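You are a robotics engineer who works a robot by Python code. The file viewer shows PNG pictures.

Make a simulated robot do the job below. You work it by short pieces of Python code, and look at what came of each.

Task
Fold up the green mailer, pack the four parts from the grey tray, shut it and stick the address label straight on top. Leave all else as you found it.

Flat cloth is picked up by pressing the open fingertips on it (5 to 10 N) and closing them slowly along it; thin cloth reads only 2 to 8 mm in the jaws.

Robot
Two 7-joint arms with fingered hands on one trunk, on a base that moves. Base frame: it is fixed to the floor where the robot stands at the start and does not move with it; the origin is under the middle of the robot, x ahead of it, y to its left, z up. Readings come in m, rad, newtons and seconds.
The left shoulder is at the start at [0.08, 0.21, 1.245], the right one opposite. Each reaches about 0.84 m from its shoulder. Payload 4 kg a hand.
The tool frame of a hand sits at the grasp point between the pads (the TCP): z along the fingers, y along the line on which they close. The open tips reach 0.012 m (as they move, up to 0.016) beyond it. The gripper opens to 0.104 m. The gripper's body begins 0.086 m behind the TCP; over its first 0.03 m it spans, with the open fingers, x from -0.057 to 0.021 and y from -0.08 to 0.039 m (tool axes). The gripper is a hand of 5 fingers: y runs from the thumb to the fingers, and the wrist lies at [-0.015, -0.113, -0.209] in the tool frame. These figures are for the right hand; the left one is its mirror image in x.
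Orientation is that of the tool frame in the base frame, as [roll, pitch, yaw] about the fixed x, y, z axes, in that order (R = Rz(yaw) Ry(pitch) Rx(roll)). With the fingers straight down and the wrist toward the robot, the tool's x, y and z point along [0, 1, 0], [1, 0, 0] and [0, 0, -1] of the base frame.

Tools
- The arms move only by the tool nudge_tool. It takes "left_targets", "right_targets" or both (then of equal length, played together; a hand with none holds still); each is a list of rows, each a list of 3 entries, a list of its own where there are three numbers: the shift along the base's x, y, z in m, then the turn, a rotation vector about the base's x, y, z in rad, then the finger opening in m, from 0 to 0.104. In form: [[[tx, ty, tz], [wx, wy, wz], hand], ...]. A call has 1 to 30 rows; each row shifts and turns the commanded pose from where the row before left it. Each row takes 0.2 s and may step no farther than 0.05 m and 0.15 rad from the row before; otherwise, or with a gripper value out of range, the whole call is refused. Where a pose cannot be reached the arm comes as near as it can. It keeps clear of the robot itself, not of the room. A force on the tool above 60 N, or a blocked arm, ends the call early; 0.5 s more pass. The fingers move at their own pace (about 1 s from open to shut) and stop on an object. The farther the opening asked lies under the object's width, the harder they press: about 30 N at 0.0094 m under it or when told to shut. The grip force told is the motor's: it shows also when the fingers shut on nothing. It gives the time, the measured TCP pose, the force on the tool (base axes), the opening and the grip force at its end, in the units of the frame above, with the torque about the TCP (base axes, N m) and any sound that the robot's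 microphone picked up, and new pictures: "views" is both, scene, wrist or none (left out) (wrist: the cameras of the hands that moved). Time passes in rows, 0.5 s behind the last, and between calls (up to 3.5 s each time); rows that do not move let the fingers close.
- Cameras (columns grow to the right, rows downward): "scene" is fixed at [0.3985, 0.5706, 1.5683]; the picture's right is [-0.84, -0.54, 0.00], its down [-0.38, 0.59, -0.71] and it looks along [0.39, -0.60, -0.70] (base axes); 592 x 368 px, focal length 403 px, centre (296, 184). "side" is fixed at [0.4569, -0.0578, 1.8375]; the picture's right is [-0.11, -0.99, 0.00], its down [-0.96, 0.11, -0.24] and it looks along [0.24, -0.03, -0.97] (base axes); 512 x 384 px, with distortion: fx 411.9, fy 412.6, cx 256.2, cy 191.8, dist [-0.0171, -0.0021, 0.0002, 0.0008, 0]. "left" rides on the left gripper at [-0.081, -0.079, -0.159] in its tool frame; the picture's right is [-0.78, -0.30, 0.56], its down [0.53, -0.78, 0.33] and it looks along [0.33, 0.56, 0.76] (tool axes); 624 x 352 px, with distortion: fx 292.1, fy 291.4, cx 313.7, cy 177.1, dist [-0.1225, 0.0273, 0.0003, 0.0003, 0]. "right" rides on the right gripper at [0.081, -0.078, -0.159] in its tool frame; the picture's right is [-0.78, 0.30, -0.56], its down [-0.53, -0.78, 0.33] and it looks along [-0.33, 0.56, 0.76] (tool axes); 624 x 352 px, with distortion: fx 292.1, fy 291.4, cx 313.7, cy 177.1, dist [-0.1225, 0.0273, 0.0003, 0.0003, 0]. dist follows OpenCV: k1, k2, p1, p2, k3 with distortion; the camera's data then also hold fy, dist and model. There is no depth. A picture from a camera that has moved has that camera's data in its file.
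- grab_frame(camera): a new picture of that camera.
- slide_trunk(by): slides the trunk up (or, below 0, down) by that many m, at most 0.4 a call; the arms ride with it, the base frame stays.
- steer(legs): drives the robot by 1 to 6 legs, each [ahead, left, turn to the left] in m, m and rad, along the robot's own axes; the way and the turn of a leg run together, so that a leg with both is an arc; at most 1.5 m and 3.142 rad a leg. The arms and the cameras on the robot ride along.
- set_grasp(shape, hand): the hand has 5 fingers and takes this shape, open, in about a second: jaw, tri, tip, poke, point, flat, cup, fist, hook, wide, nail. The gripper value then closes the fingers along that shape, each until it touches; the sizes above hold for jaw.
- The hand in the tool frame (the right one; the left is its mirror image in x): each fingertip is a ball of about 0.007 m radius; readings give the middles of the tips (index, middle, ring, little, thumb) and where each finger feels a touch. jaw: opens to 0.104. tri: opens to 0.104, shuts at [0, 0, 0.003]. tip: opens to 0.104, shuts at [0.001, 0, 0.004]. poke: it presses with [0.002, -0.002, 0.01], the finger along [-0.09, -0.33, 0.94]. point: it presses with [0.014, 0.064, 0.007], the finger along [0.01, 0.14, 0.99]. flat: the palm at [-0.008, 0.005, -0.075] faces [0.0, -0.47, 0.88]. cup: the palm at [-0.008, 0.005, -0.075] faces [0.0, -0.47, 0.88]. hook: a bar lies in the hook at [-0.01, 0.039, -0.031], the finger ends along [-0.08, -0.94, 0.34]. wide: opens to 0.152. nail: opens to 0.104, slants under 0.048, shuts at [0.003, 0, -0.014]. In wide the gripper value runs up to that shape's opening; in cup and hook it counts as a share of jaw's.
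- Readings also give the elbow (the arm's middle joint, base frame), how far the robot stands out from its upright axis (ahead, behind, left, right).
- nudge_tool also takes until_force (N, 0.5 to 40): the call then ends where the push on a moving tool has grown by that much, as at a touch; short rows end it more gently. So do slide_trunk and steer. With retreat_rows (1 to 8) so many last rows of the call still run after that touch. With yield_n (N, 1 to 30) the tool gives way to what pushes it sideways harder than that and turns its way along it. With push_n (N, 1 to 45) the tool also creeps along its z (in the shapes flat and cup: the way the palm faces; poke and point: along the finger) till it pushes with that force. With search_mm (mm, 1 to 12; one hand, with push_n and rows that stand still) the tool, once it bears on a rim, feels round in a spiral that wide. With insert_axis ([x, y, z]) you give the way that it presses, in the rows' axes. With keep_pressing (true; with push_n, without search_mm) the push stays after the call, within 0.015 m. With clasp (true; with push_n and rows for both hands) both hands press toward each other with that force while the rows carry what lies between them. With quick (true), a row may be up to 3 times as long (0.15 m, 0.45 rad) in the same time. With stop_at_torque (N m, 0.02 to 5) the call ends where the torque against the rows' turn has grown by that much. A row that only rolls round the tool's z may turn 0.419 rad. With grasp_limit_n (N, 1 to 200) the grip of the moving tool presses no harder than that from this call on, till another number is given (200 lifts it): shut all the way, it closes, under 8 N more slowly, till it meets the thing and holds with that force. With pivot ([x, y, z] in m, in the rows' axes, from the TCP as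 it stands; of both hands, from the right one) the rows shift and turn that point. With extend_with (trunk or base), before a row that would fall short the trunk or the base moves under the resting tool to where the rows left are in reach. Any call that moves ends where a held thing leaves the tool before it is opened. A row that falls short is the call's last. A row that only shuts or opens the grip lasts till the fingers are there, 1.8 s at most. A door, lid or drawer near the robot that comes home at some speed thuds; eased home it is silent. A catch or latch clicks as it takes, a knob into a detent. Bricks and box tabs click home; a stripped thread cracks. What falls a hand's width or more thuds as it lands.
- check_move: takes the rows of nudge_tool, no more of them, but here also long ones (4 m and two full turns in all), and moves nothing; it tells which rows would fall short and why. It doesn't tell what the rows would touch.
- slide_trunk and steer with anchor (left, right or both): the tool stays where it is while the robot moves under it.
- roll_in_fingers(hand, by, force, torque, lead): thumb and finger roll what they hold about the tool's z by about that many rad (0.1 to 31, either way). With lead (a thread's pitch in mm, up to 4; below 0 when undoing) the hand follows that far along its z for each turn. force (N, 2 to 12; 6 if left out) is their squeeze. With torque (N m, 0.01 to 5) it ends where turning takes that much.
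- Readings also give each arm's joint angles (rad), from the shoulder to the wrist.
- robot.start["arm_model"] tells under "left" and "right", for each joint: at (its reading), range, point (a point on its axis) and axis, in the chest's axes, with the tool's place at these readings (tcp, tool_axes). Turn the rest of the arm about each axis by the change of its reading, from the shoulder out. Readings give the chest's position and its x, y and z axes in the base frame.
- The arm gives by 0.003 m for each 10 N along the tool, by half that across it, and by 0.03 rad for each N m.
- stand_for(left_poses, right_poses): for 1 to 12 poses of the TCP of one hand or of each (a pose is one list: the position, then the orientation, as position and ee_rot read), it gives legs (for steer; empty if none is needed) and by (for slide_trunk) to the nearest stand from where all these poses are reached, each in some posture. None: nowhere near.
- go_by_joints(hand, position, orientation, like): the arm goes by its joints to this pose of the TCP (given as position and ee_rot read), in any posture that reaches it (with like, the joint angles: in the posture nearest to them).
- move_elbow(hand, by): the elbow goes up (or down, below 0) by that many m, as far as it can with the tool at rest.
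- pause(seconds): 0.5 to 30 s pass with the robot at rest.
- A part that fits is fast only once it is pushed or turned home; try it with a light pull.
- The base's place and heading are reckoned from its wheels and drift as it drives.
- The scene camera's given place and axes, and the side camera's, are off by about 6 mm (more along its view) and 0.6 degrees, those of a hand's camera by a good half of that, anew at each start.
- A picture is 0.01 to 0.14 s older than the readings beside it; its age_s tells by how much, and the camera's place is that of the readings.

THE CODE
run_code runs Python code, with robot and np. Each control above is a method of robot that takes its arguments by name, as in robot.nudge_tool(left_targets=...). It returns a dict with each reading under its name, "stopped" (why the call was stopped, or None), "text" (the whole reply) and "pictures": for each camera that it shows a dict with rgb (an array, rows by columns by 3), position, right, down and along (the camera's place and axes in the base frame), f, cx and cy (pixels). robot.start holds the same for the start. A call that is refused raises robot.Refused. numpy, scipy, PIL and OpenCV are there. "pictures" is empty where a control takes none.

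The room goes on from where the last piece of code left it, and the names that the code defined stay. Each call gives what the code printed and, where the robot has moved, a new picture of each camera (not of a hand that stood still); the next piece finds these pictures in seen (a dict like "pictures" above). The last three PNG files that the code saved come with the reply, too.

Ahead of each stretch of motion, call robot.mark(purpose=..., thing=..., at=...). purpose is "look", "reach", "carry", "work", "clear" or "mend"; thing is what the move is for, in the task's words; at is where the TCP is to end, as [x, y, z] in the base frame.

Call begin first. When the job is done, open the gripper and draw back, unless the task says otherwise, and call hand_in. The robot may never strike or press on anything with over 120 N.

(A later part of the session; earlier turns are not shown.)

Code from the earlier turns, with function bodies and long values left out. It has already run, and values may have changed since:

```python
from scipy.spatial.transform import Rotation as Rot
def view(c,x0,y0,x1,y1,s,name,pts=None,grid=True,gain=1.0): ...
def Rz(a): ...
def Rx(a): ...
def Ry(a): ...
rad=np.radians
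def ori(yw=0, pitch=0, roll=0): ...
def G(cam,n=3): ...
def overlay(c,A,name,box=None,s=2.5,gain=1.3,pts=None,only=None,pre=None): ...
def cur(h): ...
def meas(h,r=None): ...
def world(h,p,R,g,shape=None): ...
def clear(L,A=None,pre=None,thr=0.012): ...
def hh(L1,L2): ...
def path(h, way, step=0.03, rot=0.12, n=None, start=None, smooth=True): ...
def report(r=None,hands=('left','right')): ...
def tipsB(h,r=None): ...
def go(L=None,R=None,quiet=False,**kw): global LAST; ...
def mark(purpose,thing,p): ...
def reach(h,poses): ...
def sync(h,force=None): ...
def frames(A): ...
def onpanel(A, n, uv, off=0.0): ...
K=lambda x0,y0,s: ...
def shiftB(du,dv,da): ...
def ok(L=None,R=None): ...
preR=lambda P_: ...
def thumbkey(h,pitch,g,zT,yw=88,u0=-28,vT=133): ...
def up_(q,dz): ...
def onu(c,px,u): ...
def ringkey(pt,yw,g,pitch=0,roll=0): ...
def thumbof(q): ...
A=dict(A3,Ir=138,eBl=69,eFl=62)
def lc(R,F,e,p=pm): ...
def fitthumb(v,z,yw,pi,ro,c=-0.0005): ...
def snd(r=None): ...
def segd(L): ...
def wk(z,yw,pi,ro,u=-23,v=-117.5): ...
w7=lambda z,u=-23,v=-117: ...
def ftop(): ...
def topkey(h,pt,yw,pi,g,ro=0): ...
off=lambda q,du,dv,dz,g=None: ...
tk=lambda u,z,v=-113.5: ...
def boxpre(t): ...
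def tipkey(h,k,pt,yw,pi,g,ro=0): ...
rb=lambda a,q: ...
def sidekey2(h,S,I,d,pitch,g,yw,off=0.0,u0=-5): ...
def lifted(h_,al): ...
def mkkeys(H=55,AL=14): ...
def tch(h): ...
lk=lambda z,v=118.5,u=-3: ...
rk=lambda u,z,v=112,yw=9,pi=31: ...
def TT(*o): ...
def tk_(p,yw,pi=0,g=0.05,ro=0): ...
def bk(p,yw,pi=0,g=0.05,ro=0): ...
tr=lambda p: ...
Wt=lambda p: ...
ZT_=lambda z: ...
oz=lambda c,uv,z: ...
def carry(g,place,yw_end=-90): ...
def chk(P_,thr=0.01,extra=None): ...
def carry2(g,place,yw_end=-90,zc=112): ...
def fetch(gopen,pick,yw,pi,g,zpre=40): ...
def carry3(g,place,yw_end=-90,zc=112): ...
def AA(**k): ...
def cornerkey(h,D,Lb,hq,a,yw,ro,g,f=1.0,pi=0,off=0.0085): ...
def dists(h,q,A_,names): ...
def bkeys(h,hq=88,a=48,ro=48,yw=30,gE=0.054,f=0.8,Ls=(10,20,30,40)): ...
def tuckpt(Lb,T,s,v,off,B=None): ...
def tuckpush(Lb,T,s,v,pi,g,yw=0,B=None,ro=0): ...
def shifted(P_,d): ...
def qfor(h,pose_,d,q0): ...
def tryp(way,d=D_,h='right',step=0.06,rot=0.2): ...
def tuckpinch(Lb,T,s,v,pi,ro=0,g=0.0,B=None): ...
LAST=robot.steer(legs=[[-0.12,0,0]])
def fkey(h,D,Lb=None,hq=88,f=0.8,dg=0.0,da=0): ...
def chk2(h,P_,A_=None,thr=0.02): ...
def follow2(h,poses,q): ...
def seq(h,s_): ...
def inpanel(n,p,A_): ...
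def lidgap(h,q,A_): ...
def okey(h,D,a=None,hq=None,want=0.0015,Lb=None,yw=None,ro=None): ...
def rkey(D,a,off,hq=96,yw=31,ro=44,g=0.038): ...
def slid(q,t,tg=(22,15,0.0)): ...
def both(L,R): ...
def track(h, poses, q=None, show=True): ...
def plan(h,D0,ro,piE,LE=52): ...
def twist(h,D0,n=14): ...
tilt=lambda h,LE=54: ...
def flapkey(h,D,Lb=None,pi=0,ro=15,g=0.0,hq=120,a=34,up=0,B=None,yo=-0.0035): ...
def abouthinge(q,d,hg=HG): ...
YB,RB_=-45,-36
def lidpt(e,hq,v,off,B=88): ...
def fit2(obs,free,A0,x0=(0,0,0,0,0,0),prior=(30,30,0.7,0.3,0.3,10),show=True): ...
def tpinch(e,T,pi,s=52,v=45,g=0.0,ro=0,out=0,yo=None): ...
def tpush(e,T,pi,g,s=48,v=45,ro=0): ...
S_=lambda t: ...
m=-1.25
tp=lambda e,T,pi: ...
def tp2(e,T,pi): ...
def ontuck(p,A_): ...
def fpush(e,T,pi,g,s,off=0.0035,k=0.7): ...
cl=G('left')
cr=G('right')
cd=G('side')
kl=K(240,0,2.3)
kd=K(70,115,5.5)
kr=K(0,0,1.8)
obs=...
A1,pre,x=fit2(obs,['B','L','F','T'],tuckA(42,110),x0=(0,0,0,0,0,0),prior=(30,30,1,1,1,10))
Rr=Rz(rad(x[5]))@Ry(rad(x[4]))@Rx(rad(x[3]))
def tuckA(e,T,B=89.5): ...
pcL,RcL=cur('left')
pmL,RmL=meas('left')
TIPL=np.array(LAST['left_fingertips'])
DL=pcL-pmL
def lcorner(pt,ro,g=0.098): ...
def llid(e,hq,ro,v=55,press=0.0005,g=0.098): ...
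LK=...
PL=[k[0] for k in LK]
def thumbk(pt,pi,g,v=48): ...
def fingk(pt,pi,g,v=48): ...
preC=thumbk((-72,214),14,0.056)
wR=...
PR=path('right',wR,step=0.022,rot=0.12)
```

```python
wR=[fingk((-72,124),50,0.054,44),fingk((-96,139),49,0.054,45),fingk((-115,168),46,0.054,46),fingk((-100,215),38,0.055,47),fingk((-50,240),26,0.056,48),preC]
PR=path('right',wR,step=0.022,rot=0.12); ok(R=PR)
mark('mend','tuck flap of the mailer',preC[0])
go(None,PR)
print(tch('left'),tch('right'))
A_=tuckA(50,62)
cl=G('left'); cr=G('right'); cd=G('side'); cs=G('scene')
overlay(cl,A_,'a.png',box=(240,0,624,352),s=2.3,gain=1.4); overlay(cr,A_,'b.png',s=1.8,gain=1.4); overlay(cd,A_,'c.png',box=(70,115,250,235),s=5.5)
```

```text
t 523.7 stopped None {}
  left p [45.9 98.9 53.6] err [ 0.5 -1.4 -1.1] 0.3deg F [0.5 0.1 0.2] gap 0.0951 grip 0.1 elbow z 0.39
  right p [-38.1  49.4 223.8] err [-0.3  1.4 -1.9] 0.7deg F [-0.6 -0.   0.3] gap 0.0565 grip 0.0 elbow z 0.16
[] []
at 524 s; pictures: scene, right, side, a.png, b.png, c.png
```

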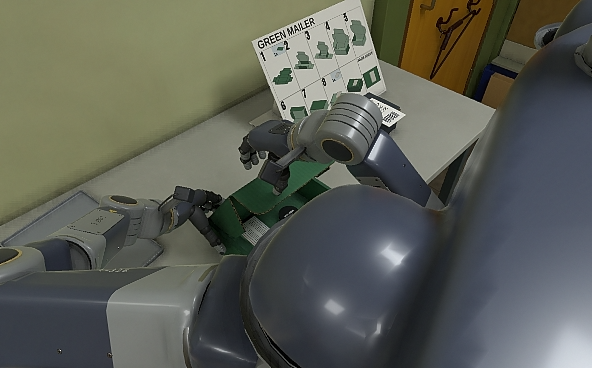

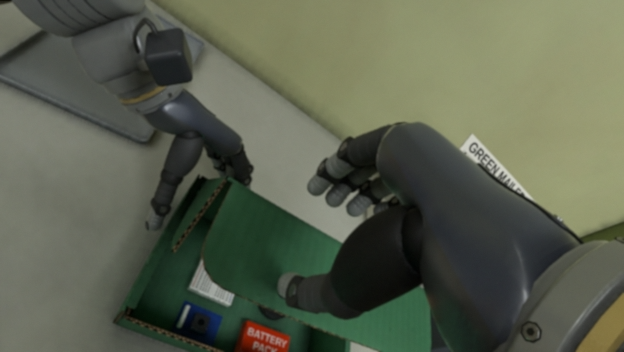

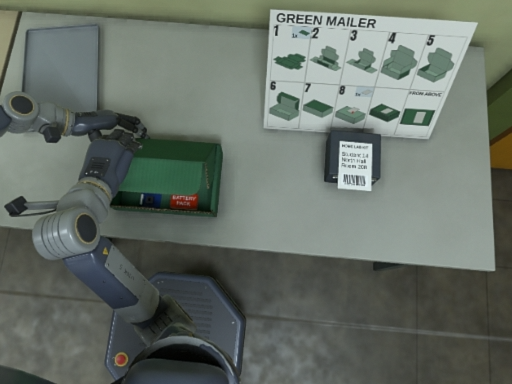

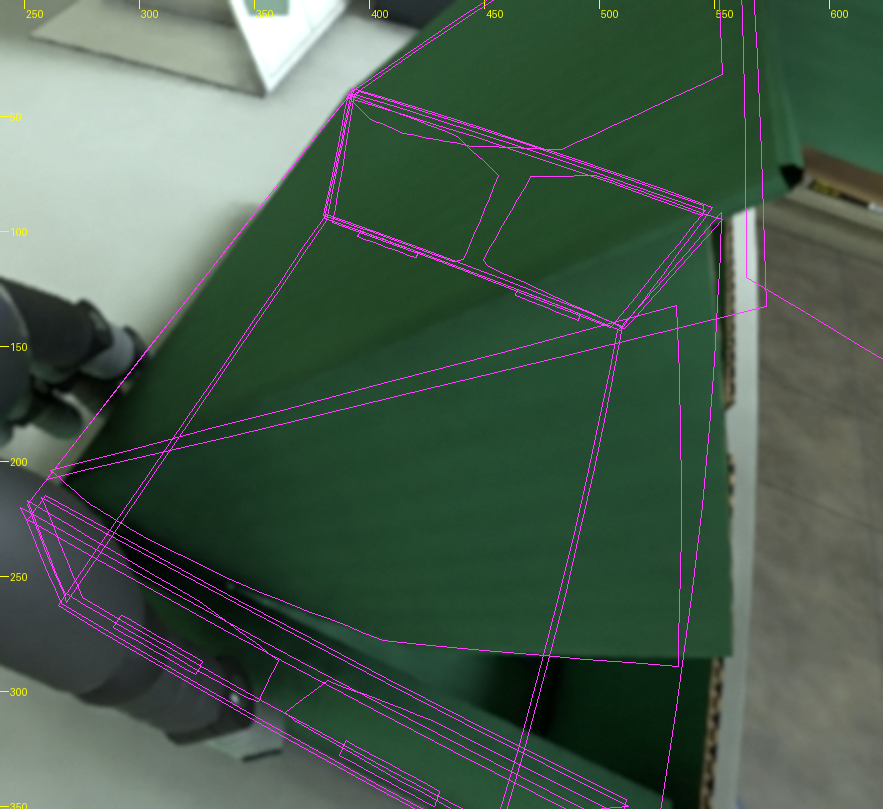

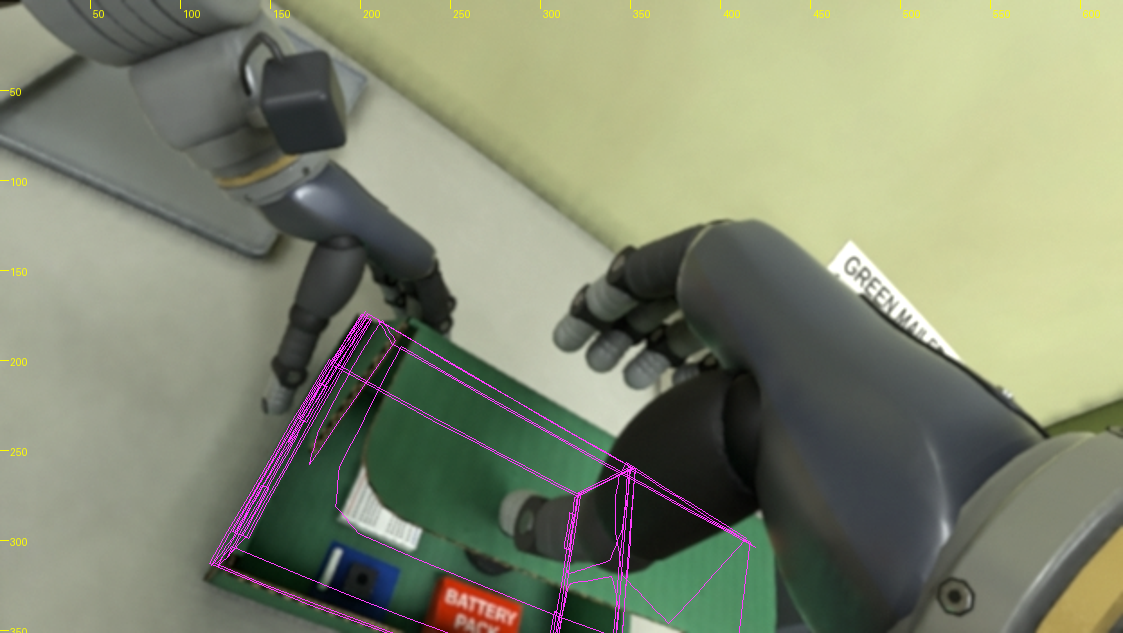

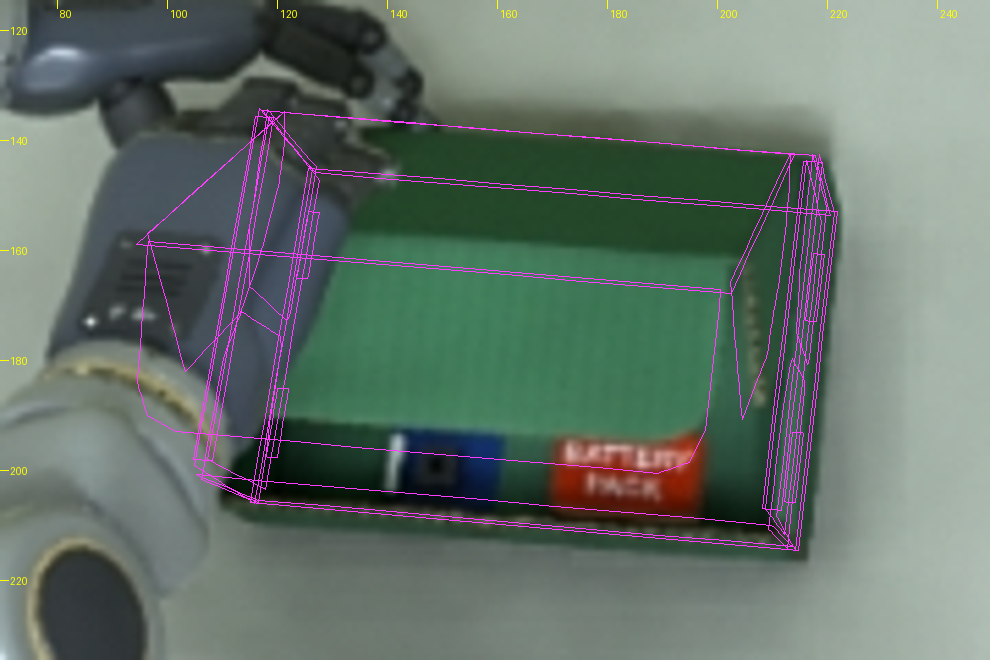

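```python
kl=K(240,0,2.3); kd=K(70,115,5.5); kr=K(0,0,1.8)
obs=[(cl,'L',(308,111),kl(790,175),m),(cl,'Dl',(279,178),kl(730,655)),(cl,'B',(154,-120),kl(352,90)),(cl,'T',(308,107),kl(803,148),m),
 (cd,'B',(154,-120),kd(826,152)),(cd,'F',(-79,-122),kd(807,558)),(cd,'base',(79,-123),kd(841,212)),(cd,'T',(308,-107),kd(728,261)),(cd,'T',(372,-101),kd(692,428)),(cd,'Dr',(279,-178),kd(760,405),m),
 (cr,'L',(308,111),kr(410,319)),(cr,'T',(372,101),kr(378,503)),(cr,'F',(-154,120),kr(206,577),m),(cr,'Dl',(279,178),kr(315,451),m),(cr,'B',(154,120),kr(363,313))]
A1,pre,x=fit2(obs,['B','L','F','T','Dl','Dr'],tuckA(55,62),x0=(0,0,0,0,0,0),prior=(30,30,1,0.5,0.5,10))
print('e',180-A1['B']-A1['L'])
overlay(cr,A1,'b.png',box=(100,150,460,352),s=3,pre=pre,gain=1.6); overlay(cl,A1,'a.png',box=(240,0,624,352),s=2.3,pre=pre,gain=1.4)
```

```text
pose [-2.8  0.3  0.9  0.6 -0.4  1. ] {'B': 89.7, 'L': 35.4, 'F': 80.0, 'T': 53.5, 'Dl': 87.8, 'Dr': 84.9} rms 1.62
[0.2 1.2 0.7 2.4 2.3 1.6 1.4 0.6 0.7 0.3 1.1 6.4 6.3 2.1 1.3]
e 54.914542168508994
at 524 s; pictures: b.png, a.png
```

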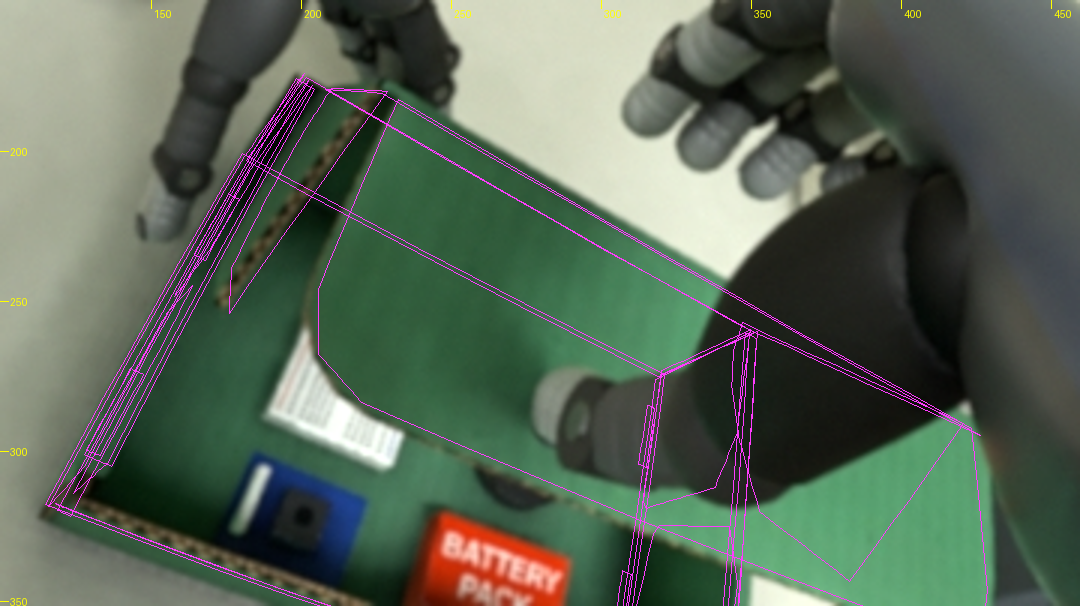

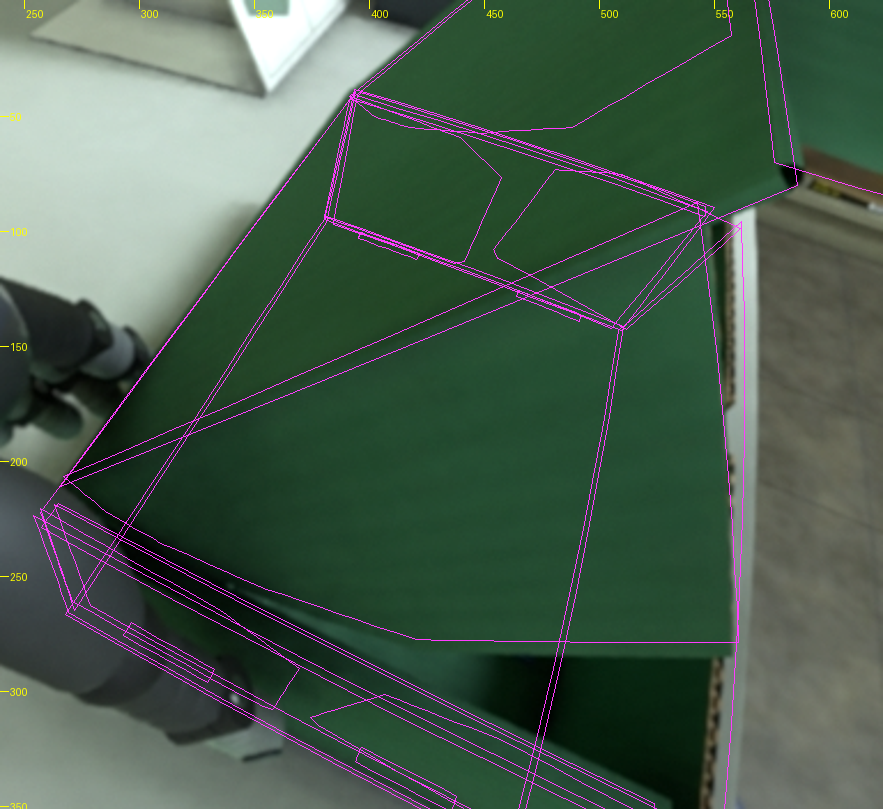

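```python
shiftB(x[0],x[1],x[5]); A.update(B=89.7,L=35.4,T=53.5,F=84,Dl=86,Dr=86)
def tuckA(e,T,B=89.7): return AA(B=B,L=180-e-B,T=T,Dl=89,Dr=89)
def two(th,fi,v=50):
    d=np.array([fi[0]-th[0],fi[2]-th[2]]); g=np.linalg.norm(d)-0.0147; pi=np.degrees(np.arctan2(d[1],d[0]))+0.9; R=ori(0,pi)
    return (np.array([th[0],v/1000,th[2]])-R@[0,-0.0075-g/2,0.003],R,g)
def cpinch(e,T,s=45,hq=128,ot=0.0065,of=0.005,push=0.0):
    A_=tuckA(e,T); th=onpanel(A_,'T',((308+s)/1000,0),ot); fi=onpanel(A_,'L',((154+hq)/1000,0),of)
    q=two(th,fi); return (q[0]+[push,0,0],q[1],q[2]),A_
KS=[cpinch(55,54,47,136,ot=0.010,of=0.028),cpinch(54.5,64,47,134,of=0.019),cpinch(53.5,75,46,131,of=0.011,push=0.001),cpinch(51.5,86,45,129,of=0.006,push=0.002),cpinch(48,95,44,128,push=0.003),cpinch(43,100,43.5,128,push=0.003),cpinch(37,103,43,128,push=0.003),cpinch(30.5,104,43,128,push=0.003),cpinch(25,104,42.5,128,push=0.003),cpinch(20.5,103,42,128,push=0.003)]
for q,A_ in KS: print(np.round(q[0]*1000),'pitch %.0f g %.3f'%(np.degrees(np.arctan2(q[1][2,1],q[1][0,1])),q[2]),clear(world('right',*q),A_,thr=0.015),hh(world('left',*cur('left'),0.098),world('right',*q)))
sync('right',[0,0,0])
PR=path('right',[KS[0][0]],n=2)+[k[0] for k in KS[1:8]]
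ok(R=PR+[k[0] for k in KS[8:]])
assert max(Rot.from_matrix(b_[1]@a_[1].T).magnitude() for a_,b_ in zip(PR,PR[1:]))<0.149
mark('work','tuck flap of the mailer',PR[-1][0])
go(None,PR+[PR[-1]]*2)
print(tch('left'),tch('right'))
A_=KS[7][1]
cl=G('left'); cr=G('right'); cd=G('side'); cs=G('scene')
overlay(cl,A_,'a.png',box=(240,0,624,352),s=2.3,gain=1.4); overlay(cr,A_,'b.png',s=1.8,gain=1.4); overlay(cd,A_,'c.png',box=(70,115,250,235),s=5.5)
```

```text
box [ 8.1 19.7  0.5] 1.2
[-15.  50. 210.] pitch -6 g 0.067 {'T': 'thumb 4'} cam-index 91
[-20.  50. 200.] pitch -2 g 0.061 {'L': 'index 14', 'T': 'thumb 1'} cam-index 89
[-22.  50. 190.] pitch -0 g 0.054 {'L': 'index 7', 'T': 'thumb 1'} cam-index 88
[-25.  50. 180.] pitch 5 g 0.048 {'L': 'index 3', 'T': 'thumb -0'} cam-index 88
[-28.  50. 170.] pitch 12 g 0.044 {'L': 'index 3', 'T': 'thumb -1'} cam-index 89
[-35.  50. 159.] pitch 21 g 0.042 {'L': 'index 2', 'T': 'thumb -1'} cam-index 93
[-42.  50. 146.] pitch 28 g 0.040 {'L': 'index 2', 'T': 'thumb -2'} thumb-index 98
[-49.  50. 131.] pitch 36 g 0.040 {'L': 'index 2', 'T': 'thumb -2'} thumb-index 99
[-54.  50. 118.] pitch 41 g 0.039 {'L': 'index 2', 'T': 'thumb -2'} thumb-index 100
[-57.  50. 108.] pitch 44 g 0.039 {'F': 'thumb 6', 'L': 'index 1', 'T': 'thumb -2'} thumb-index 98
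Traceback (most recent call last):
  File "code332", line 14, in <module>
    assert max(Rot.from_matrix(b_[1]@a_[1].T).magnitude() for a_,b_ in zip(PR,PR[1:]))<0.149
           ^^^^^^^^^^^^^^^^^^^^^^^^^^^^^^^^^^^^^^^^^^^^^^^^^^^^^^^^^^^^^^^^^^^^^^^^^^^^^^^^^
AssertionError
at 524 s; pictures: scene, side
```

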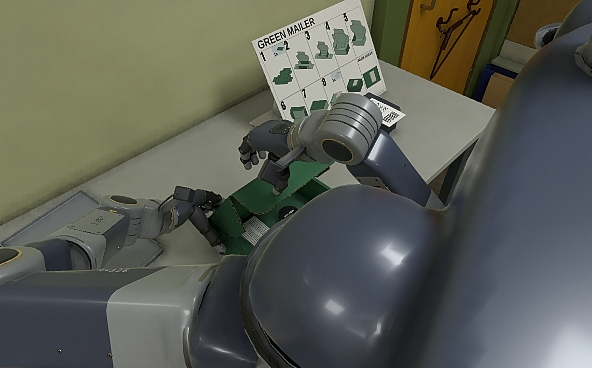

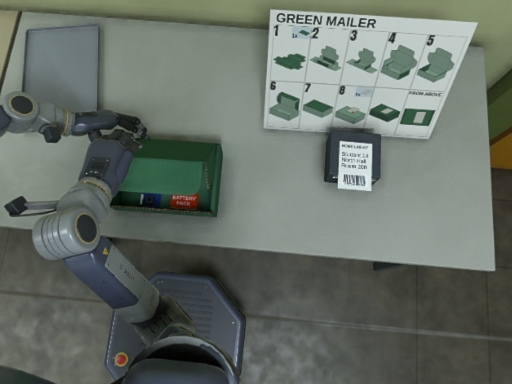

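```python
def tonly(e,T,s,pi,g,ot=0.0065,push=0):
    th=onpanel(tuckA(e,T),'T',((308+s)/1000,0),ot); R=ori(0,pi)
    return (np.array([th[0]+push,0.05,th[2]])-R@[0,-0.0075-g/2,0.003],R,g)
PR=[tonly(55,54,48,13,0.054,0.009),tonly(54.5,64,47,12,0.052),tonly(53.5,75,46,11,0.05,push=0.001),tonly(51.5,86,45,11,0.047,push=0.002),KS[4][0]]+path('right',[k[0] for k in KS[5:8]],n=4,start=KS[4][0],smooth=False)
for q in PR: print(np.round(q[0]*1000),round(q[2],3))
ok(R=PR)
mark('work','tuck flap of the mailer',PR[-1][0])
go(None,PR+[PR[-1]]*2)
print(tch('left'),tch('right'))
A_=KS[7][1]
cl=G('left'); cr=G('right'); cd=G('side'); cs=G('scene')
overlay(cl,A_,'a.png',box=(240,0,624,352),s=2.3,gain=1.4); overlay(cr,A_,'b.png',s=1.8,gain=1.4); overlay(cd,A_,'c.png',box=(70,115,250,235),s=5.5)
```

```text
[-24.  50. 221.] 0.054
[-25.  50. 208.] 0.052
[-25.  50. 197.] 0.05
[-26.  50. 184.] 0.047
[-28.  50. 170.] 0.044
[-33.  50. 162.] 0.042
[-38.  50. 153.] 0.041
[-43.  50. 143.] 0.04
[-49.  50. 131.] 0.04
t 526.4 stopped None {'left_mean force': [2.47, -0.57, 0.3], 'left_touch': [[-0.0093, 0.0516, 0.0054], None, None, None, None], 'right_mean force': [-3.98, 0.54, 3.73], 'right_touch': [None, None, None, None, [-0.0003, -0.0173, 0.0056]]}
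  left p [52.6 95.7 53.9] err [ 2.7 -3.4 -0.8] 0.5deg F [ 3.7 -0.8  0.2] gap 0.095 grip 0.0 elbow z 0.39
  right p [-50.5  51.8 133.1] err [-1.4  1.8  2.1] 0.5deg F [-4.   0.2  2.3] gap 0.0375 grip 0.0 elbow z 0.14
[array([82.4, 52.3, 54.9]), None, None, None, None] [None, None, None, None, array([-61.3,  51.5, 118.4])]
at 526 s; pictures: scene, right, side, a.png, b.png, c.png
```

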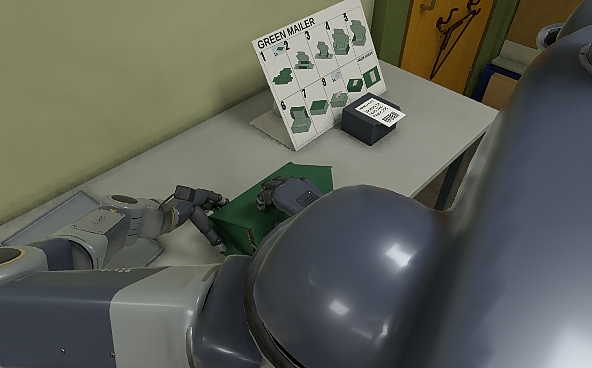

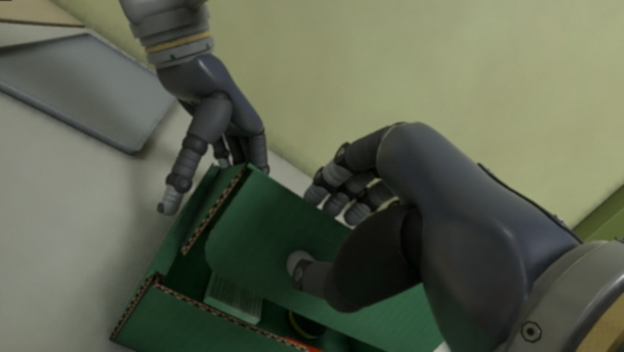

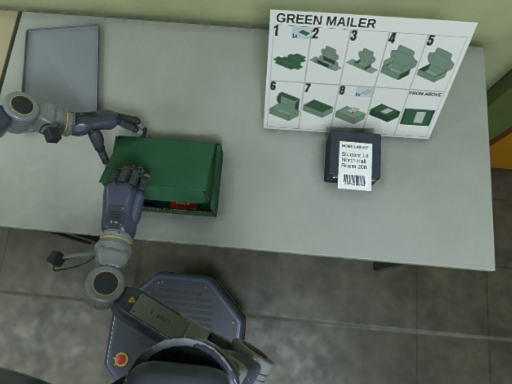

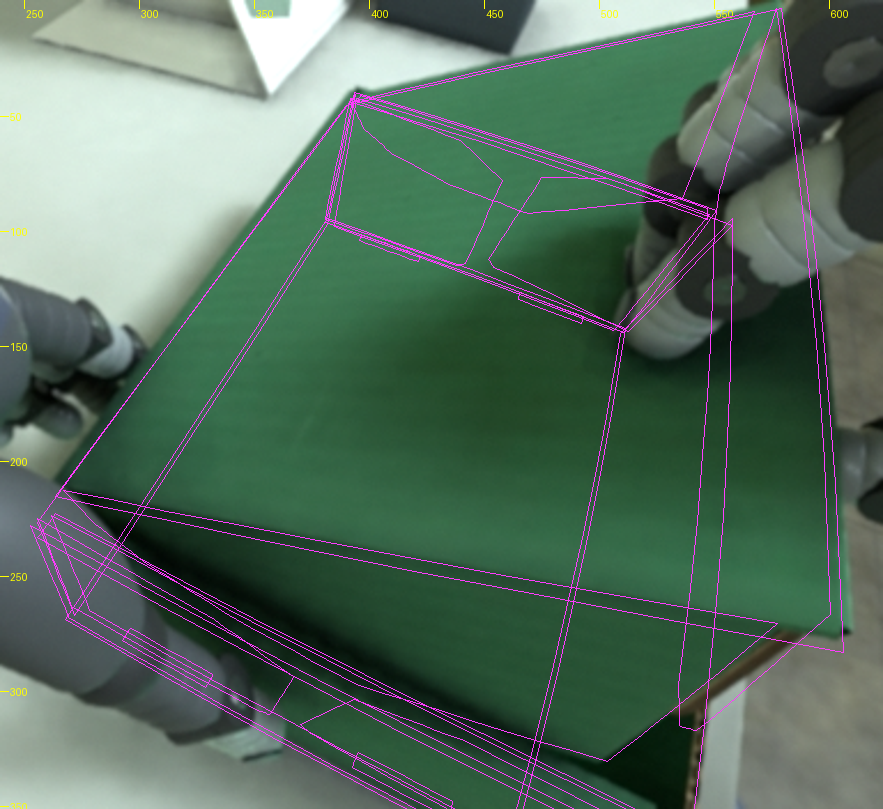

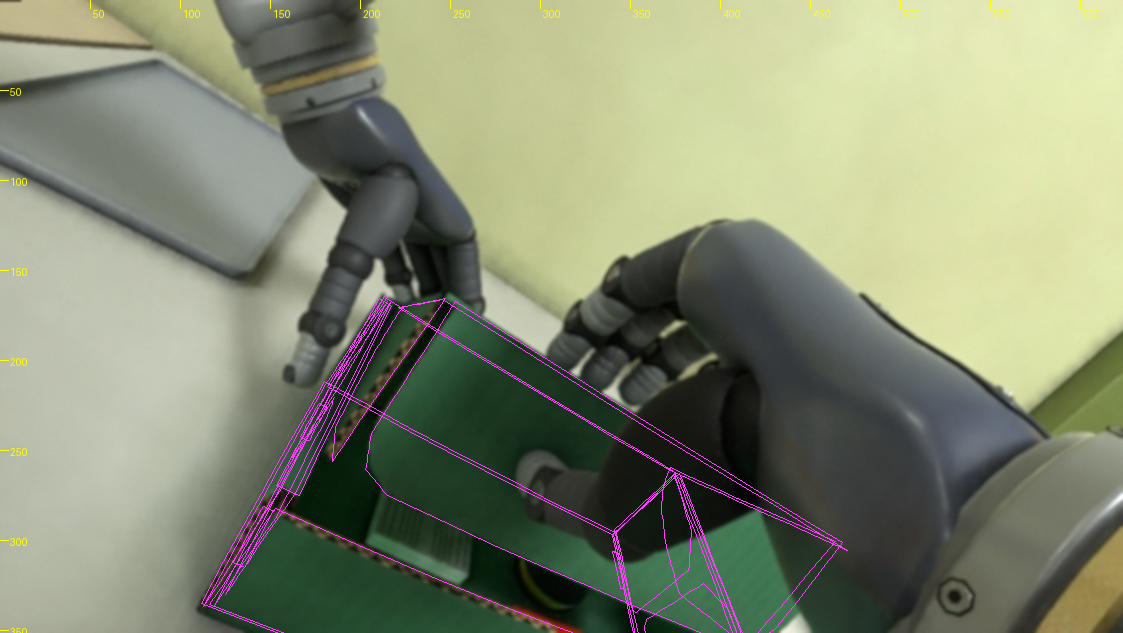

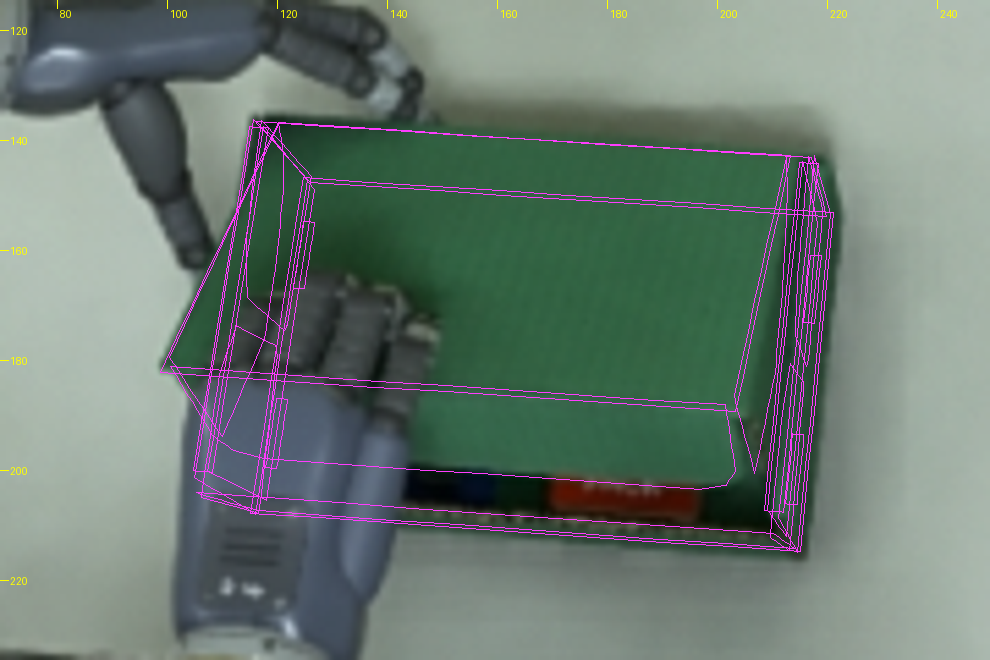

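```python
def lidf(e,hq=128,of=0.005): return onpanel(tuckA(e,95),'L',((154+hq)/1000,0),of)
TP=lambda u,z:np.array([u,0,z])/1000
KS2=[cpinch(25.5,104,42.5,128,push=0.003),cpinch(20.5,103,42,128,push=0.003)]
KS2+=[(two(TP(*t),lidf(e)),tuckA(e,93)) for t,e in [((-83,88),18.8),((-93,89),17),((-103,84),13.5),((-109,73),9),((-111,62),4.5)]]
for q,A_ in KS2: print(np.round(q[0]*1000),'pitch %.0f g %.3f'%(np.degrees(np.arctan2(q[1][2,1],q[1][0,1])),q[2]),clear(world('right',*q),A_,thr=0.015))
PR=[k[0] for k in KS2]; PR=PR[:2]+path('right',PR[2:],start=PR[1],step=0.012,rot=0.125,smooth=False); ok(R=PR); print(len(PR))
mark('work','lid of the mailer',PR[-1][0])
r=go(None,PR,until_force=9)
print(tch('left'),tch('right'),snd())
A_=KS2[-1][1]
cl=G('left'); cr=G('right'); cd=G('side'); cs=G('scene')
overlay(cl,A_,'a.png',box=(240,0,624,352),s=2.3,gain=1.4); overlay(cr,None,'b.png',s=1.8,gain=1.4); overlay(cd,None,'c.png',box=(70,115,250,235),s=5.5)
```

```text
[-54.  50. 120.] pitch 40 g 0.039 {'L': 'index 2', 'T': 'thumb -2'}
[-57.  50. 108.] pitch 44 g 0.039 {'F': 'thumb 6', 'L': 'index 1', 'T': 'thumb -2'}
[-63.  50. 107.] pitch 38 g 0.039 {'F': 'thumb 5', 'L': 'index 0', 'T': 'thumb 0'}
[-69.  50. 106.] pitch 29 g 0.044 {'F': 'thumb 9', 'L': 'index 0', 'T': 'thumb 11'}
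[-75.  50. 100.] pitch 24 g 0.050 {'F': 'thumb 13', 'L': 'index 0'}
[-79.  50.  90.] pitch 24 g 0.054 {'L': 'index 0'}
[-81.  50.  79.] pitch 24 g 0.054 {'L': 'index 0'}
7
t 529.5 stopped None {'left_touch': [[-0.0093, 0.044, 0.0084], None, None, None, None], 'right_touch': [None, [-0.0112, 0.035, 0.0126], None, None, None]}
  left p [52.  95.8 53.9] err [ 2.2 -3.3 -0.8] 0.4deg F [ 0.3 -0.9  0.5] gap 0.095 grip 0.0 elbow z 0.39
  right p [-81.6  50.3  81.9] err [-0.9  0.3  2.8] 0.4deg F [0.4 0.3 2.5] gap 0.0541 grip 0.0 elbow z 0.14
[array([75.1, 56.3, 52.5]), None, None, None, None] [None, array([-44.5,  39.1,  85.1]), None, None, None] []
at 530 s; pictures: scene, right, side, a.png, b.png, c.png
```

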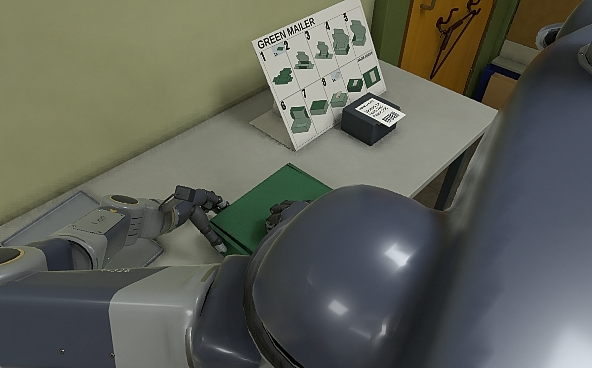

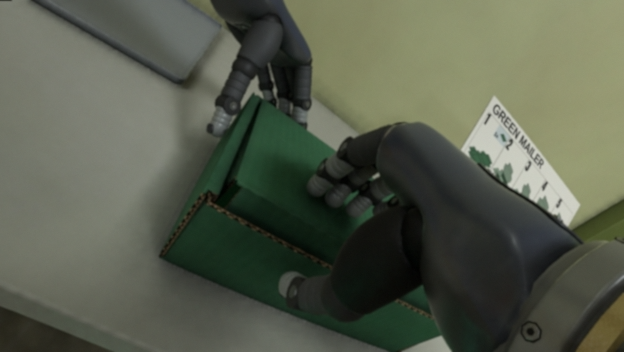

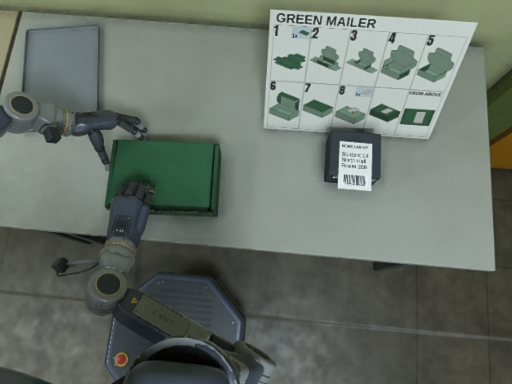

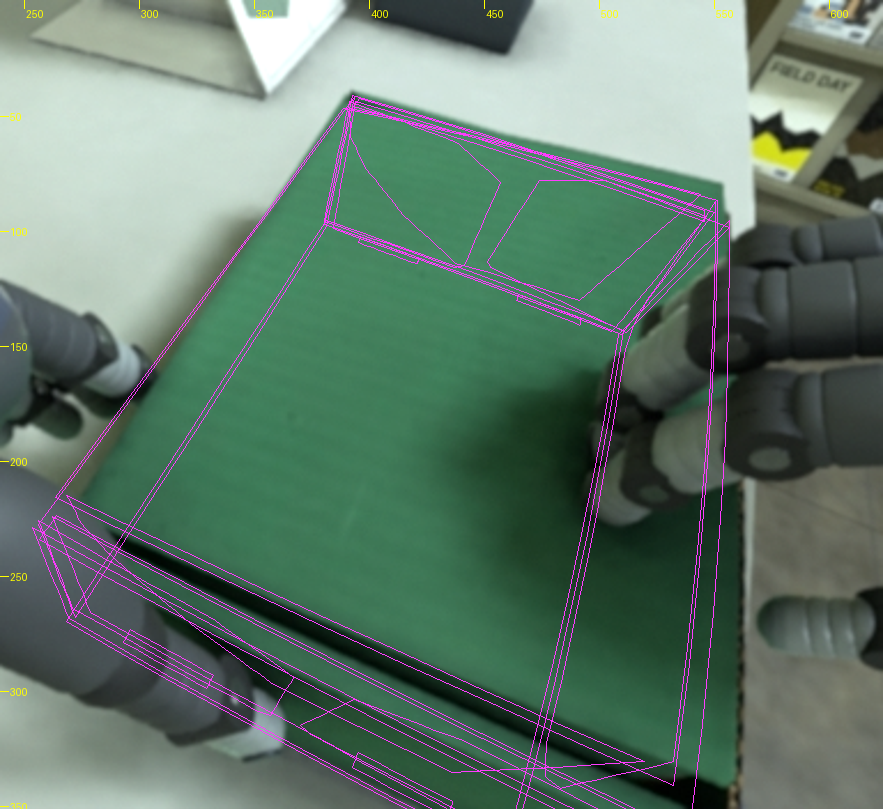

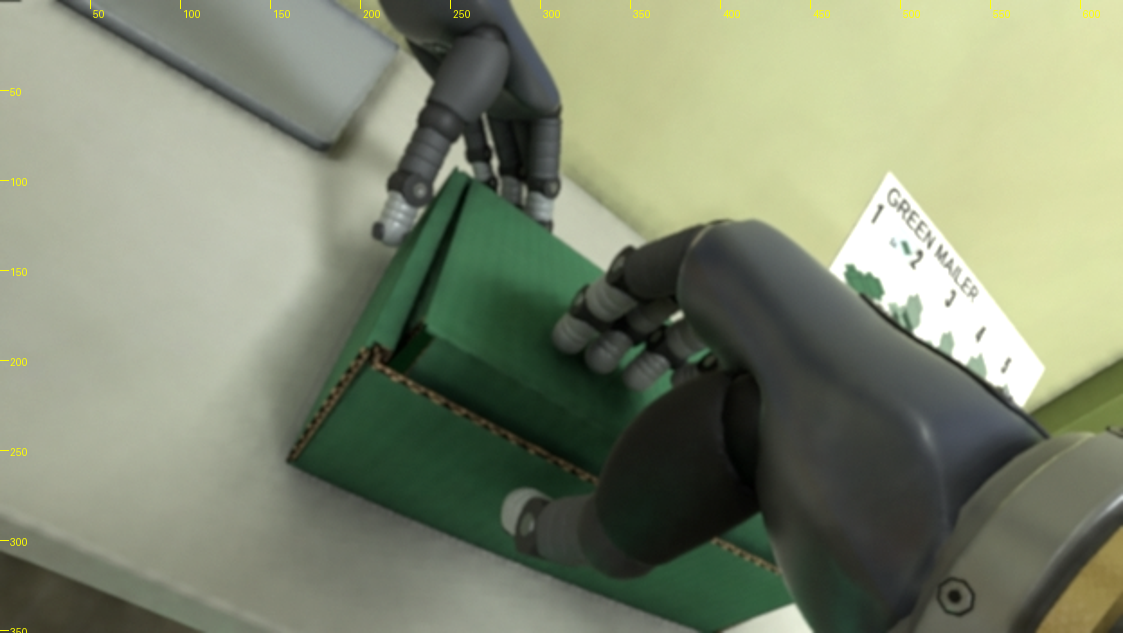

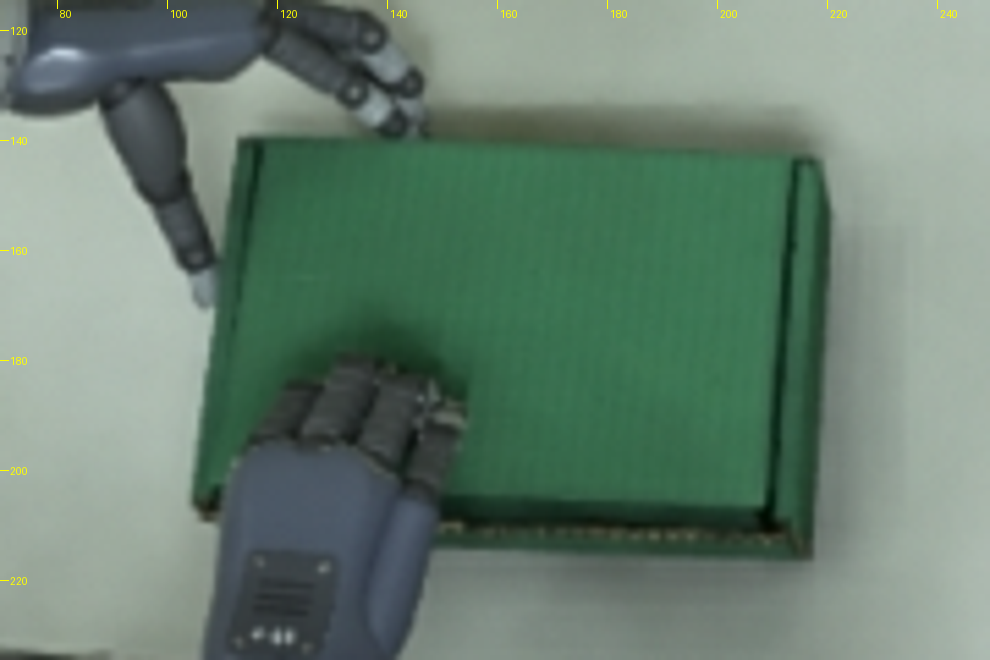

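```python
p,R=cur('right')
PR=[(p+[0,0,-0.004*i],R,0.054) for i in (1,2,3,4,5)]
mark('work','lid of the mailer',PR[3][0])
r=go(None,PR,until_force=7)
print(tch('left'),tch('right'),snd())
LAST=robot.pause(seconds=3); report(); print(tch('right'))
cl=G('left'); cr=G('right'); cd=G('side'); cs=G('scene')
overlay(cl,None,'a.png',box=(240,0,624,352),s=2.3,gain=1.4); overlay(cr,None,'b.png',s=1.8,gain=1.4); overlay(cd,None,'c.png',box=(70,115,250,235),s=5.5)
```

```text
t 531.4 stopped stopped in row 5 (right hand): the force on the tool changed by as much as was asked; the commanded pose now lies on the row's line, as far along as the tool got {'right_touch': [None, [-0.0091, 0.0315, 0.0126], None, None, None]}
  left p [49.8 96.6 53.7] err [-0.1 -2.5 -1. ] 0.4deg F [-0.1  0.7 -1. ] gap 0.0969 grip 0.0 elbow z 0.39
  right p [-79.7  48.8  67.4] err [-0.1 -0.2  0.7] 0.0deg F [ 0.5 -1.3  2.8] gap 0.0534 grip 0.1 elbow z 0.14
[] [None, array([-45.9,  39.6,  69.5]), None, None, None] []
t 534.4 stopped None {'left_mean force': [-0.06, 0.04, 0.05], 'right_mean force': [-0.1, -0.17, 1.73], 'right_touch': [None, [-0.0108, 0.0328, 0.012], None, None, None]}
  left p [49.8 97.  53.7] err [-0.1 -2.1 -1. ] 0.4deg F [ 0.6  0.6 -0.6] gap 0.0969 grip 0.0 elbow z 0.39
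  right p [-79.6  50.5  69.1] err [-0.   1.5  2.4] 0.5deg F [-0.3  1.8  1.1] gap 0.0541 grip 0.1 elbow z 0.14
[None, array([-44.8,  39.6,  72. ]), None, None, None]
at 534 s; pictures: scene, right, side, a.png, b.png, c.png
```

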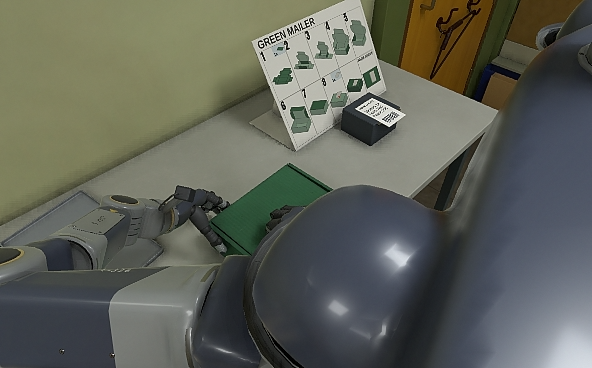

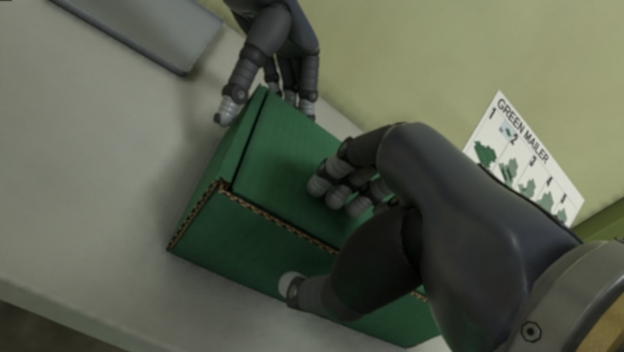

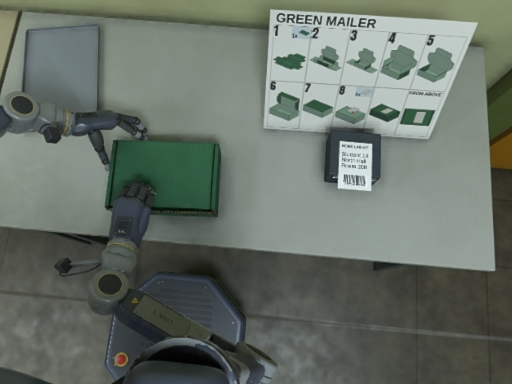

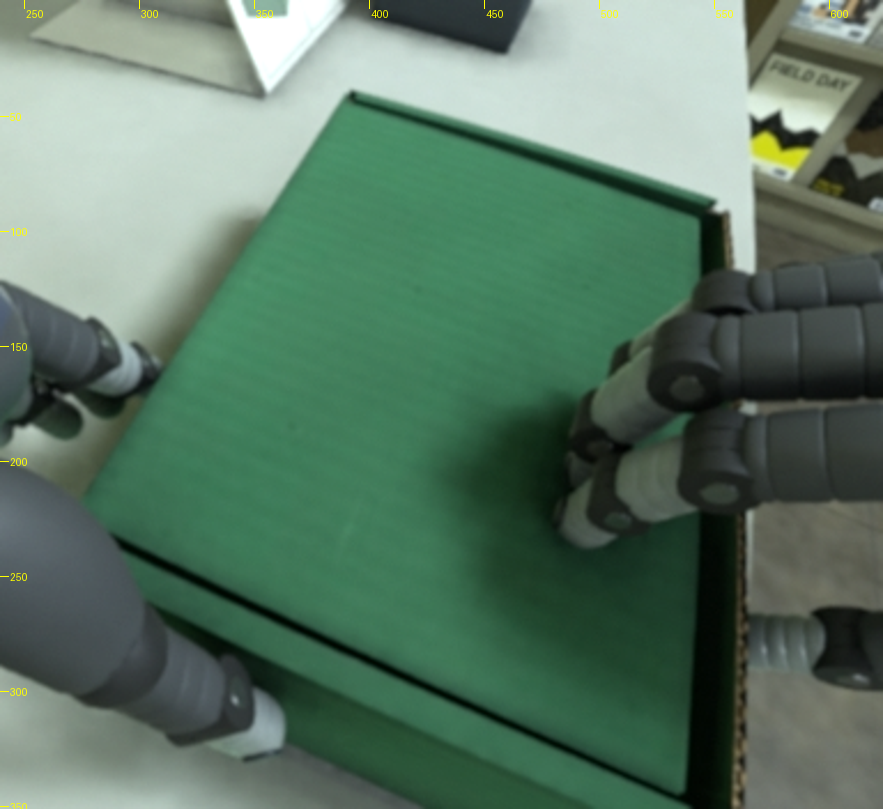

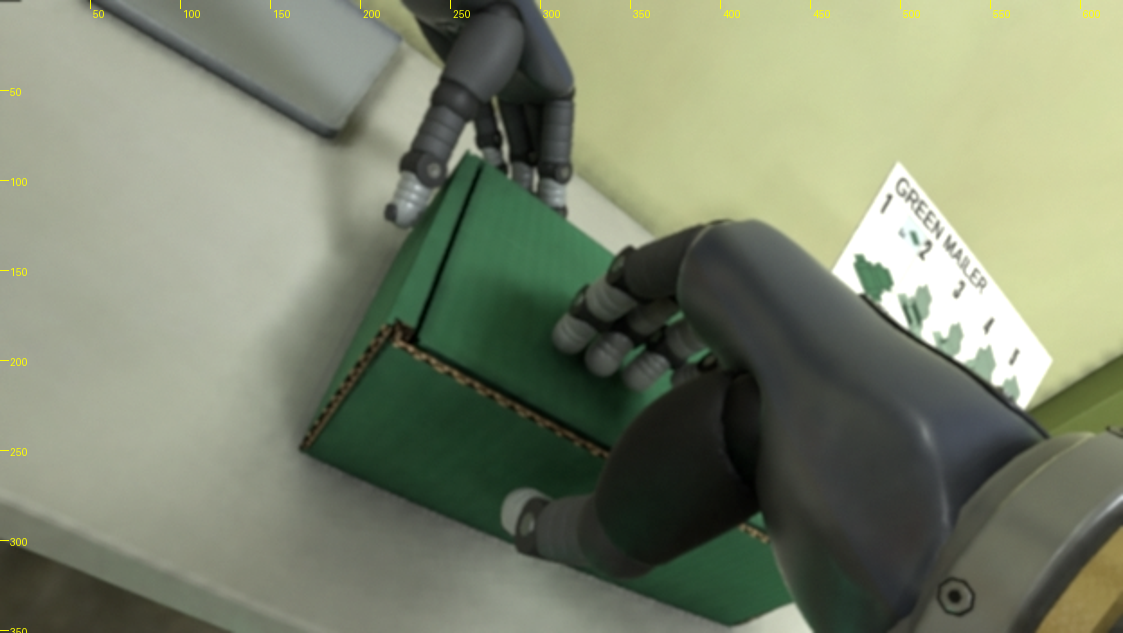

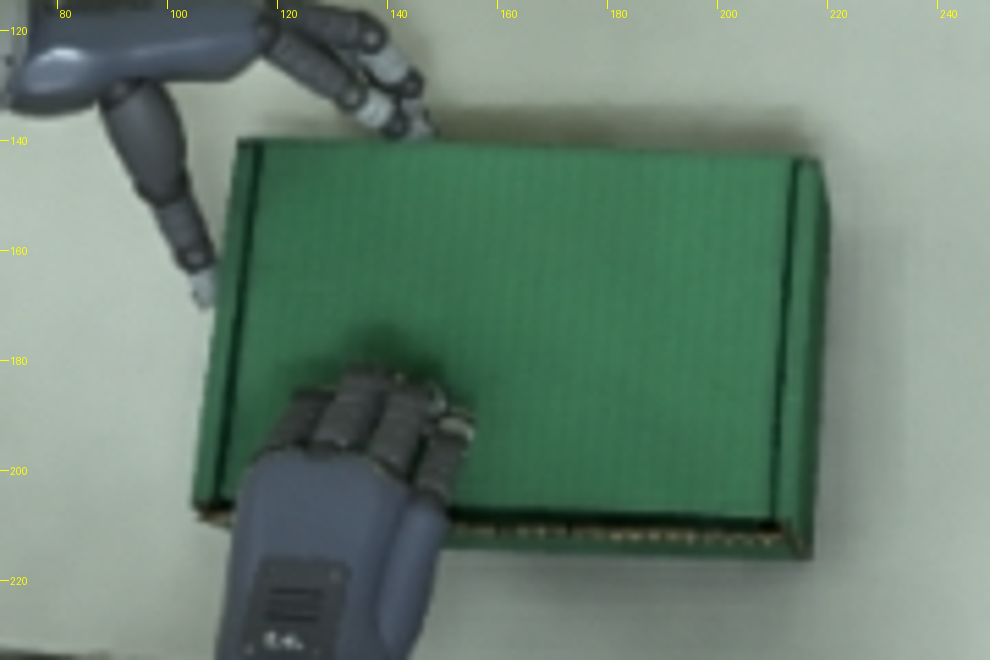

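```python
p,R=cur('right')
PR=[(p+[0,0,z],R,0.054) for z in (0.004,0.009,0.016)]
mark('clear','lid of the mailer',PR[-1][0])
r=go(None,PR+[PR[-1]]*2)
print(tch('left'),tch('right'),snd())
cl=G('left'); cr=G('right'); cd=G('side'); cs=G('scene')
overlay(cl,None,'a.png',box=(240,0,624,352),s=2.3,gain=1.4); overlay(cr,None,'b.png',s=1.8,gain=1.4); overlay(cd,None,'c.png',box=(70,115,250,235),s=5.5)
```

```text
t 535.4 stopped None {'left_mean force': [0.12, 0.44, 0.59], 'right_mean force': [0.01, -0.17, 0.51]}
  left p [49.9 96.9 53.7] err [ 0.  -2.2 -1. ] 0.4deg F [ 0.2 -0.1  0.2] gap 0.0969 grip 0.0 elbow z 0.39
  right p [-80.1  50.1  81.6] err [-0.5  1.1 -1.1] 0.7deg F [-0.5  1.1  0.3] gap 0.054 grip 0.2 elbow z 0.15
[] [] []
at 535 s; pictures: scene, right, side, a.png, b.png, c.png
```

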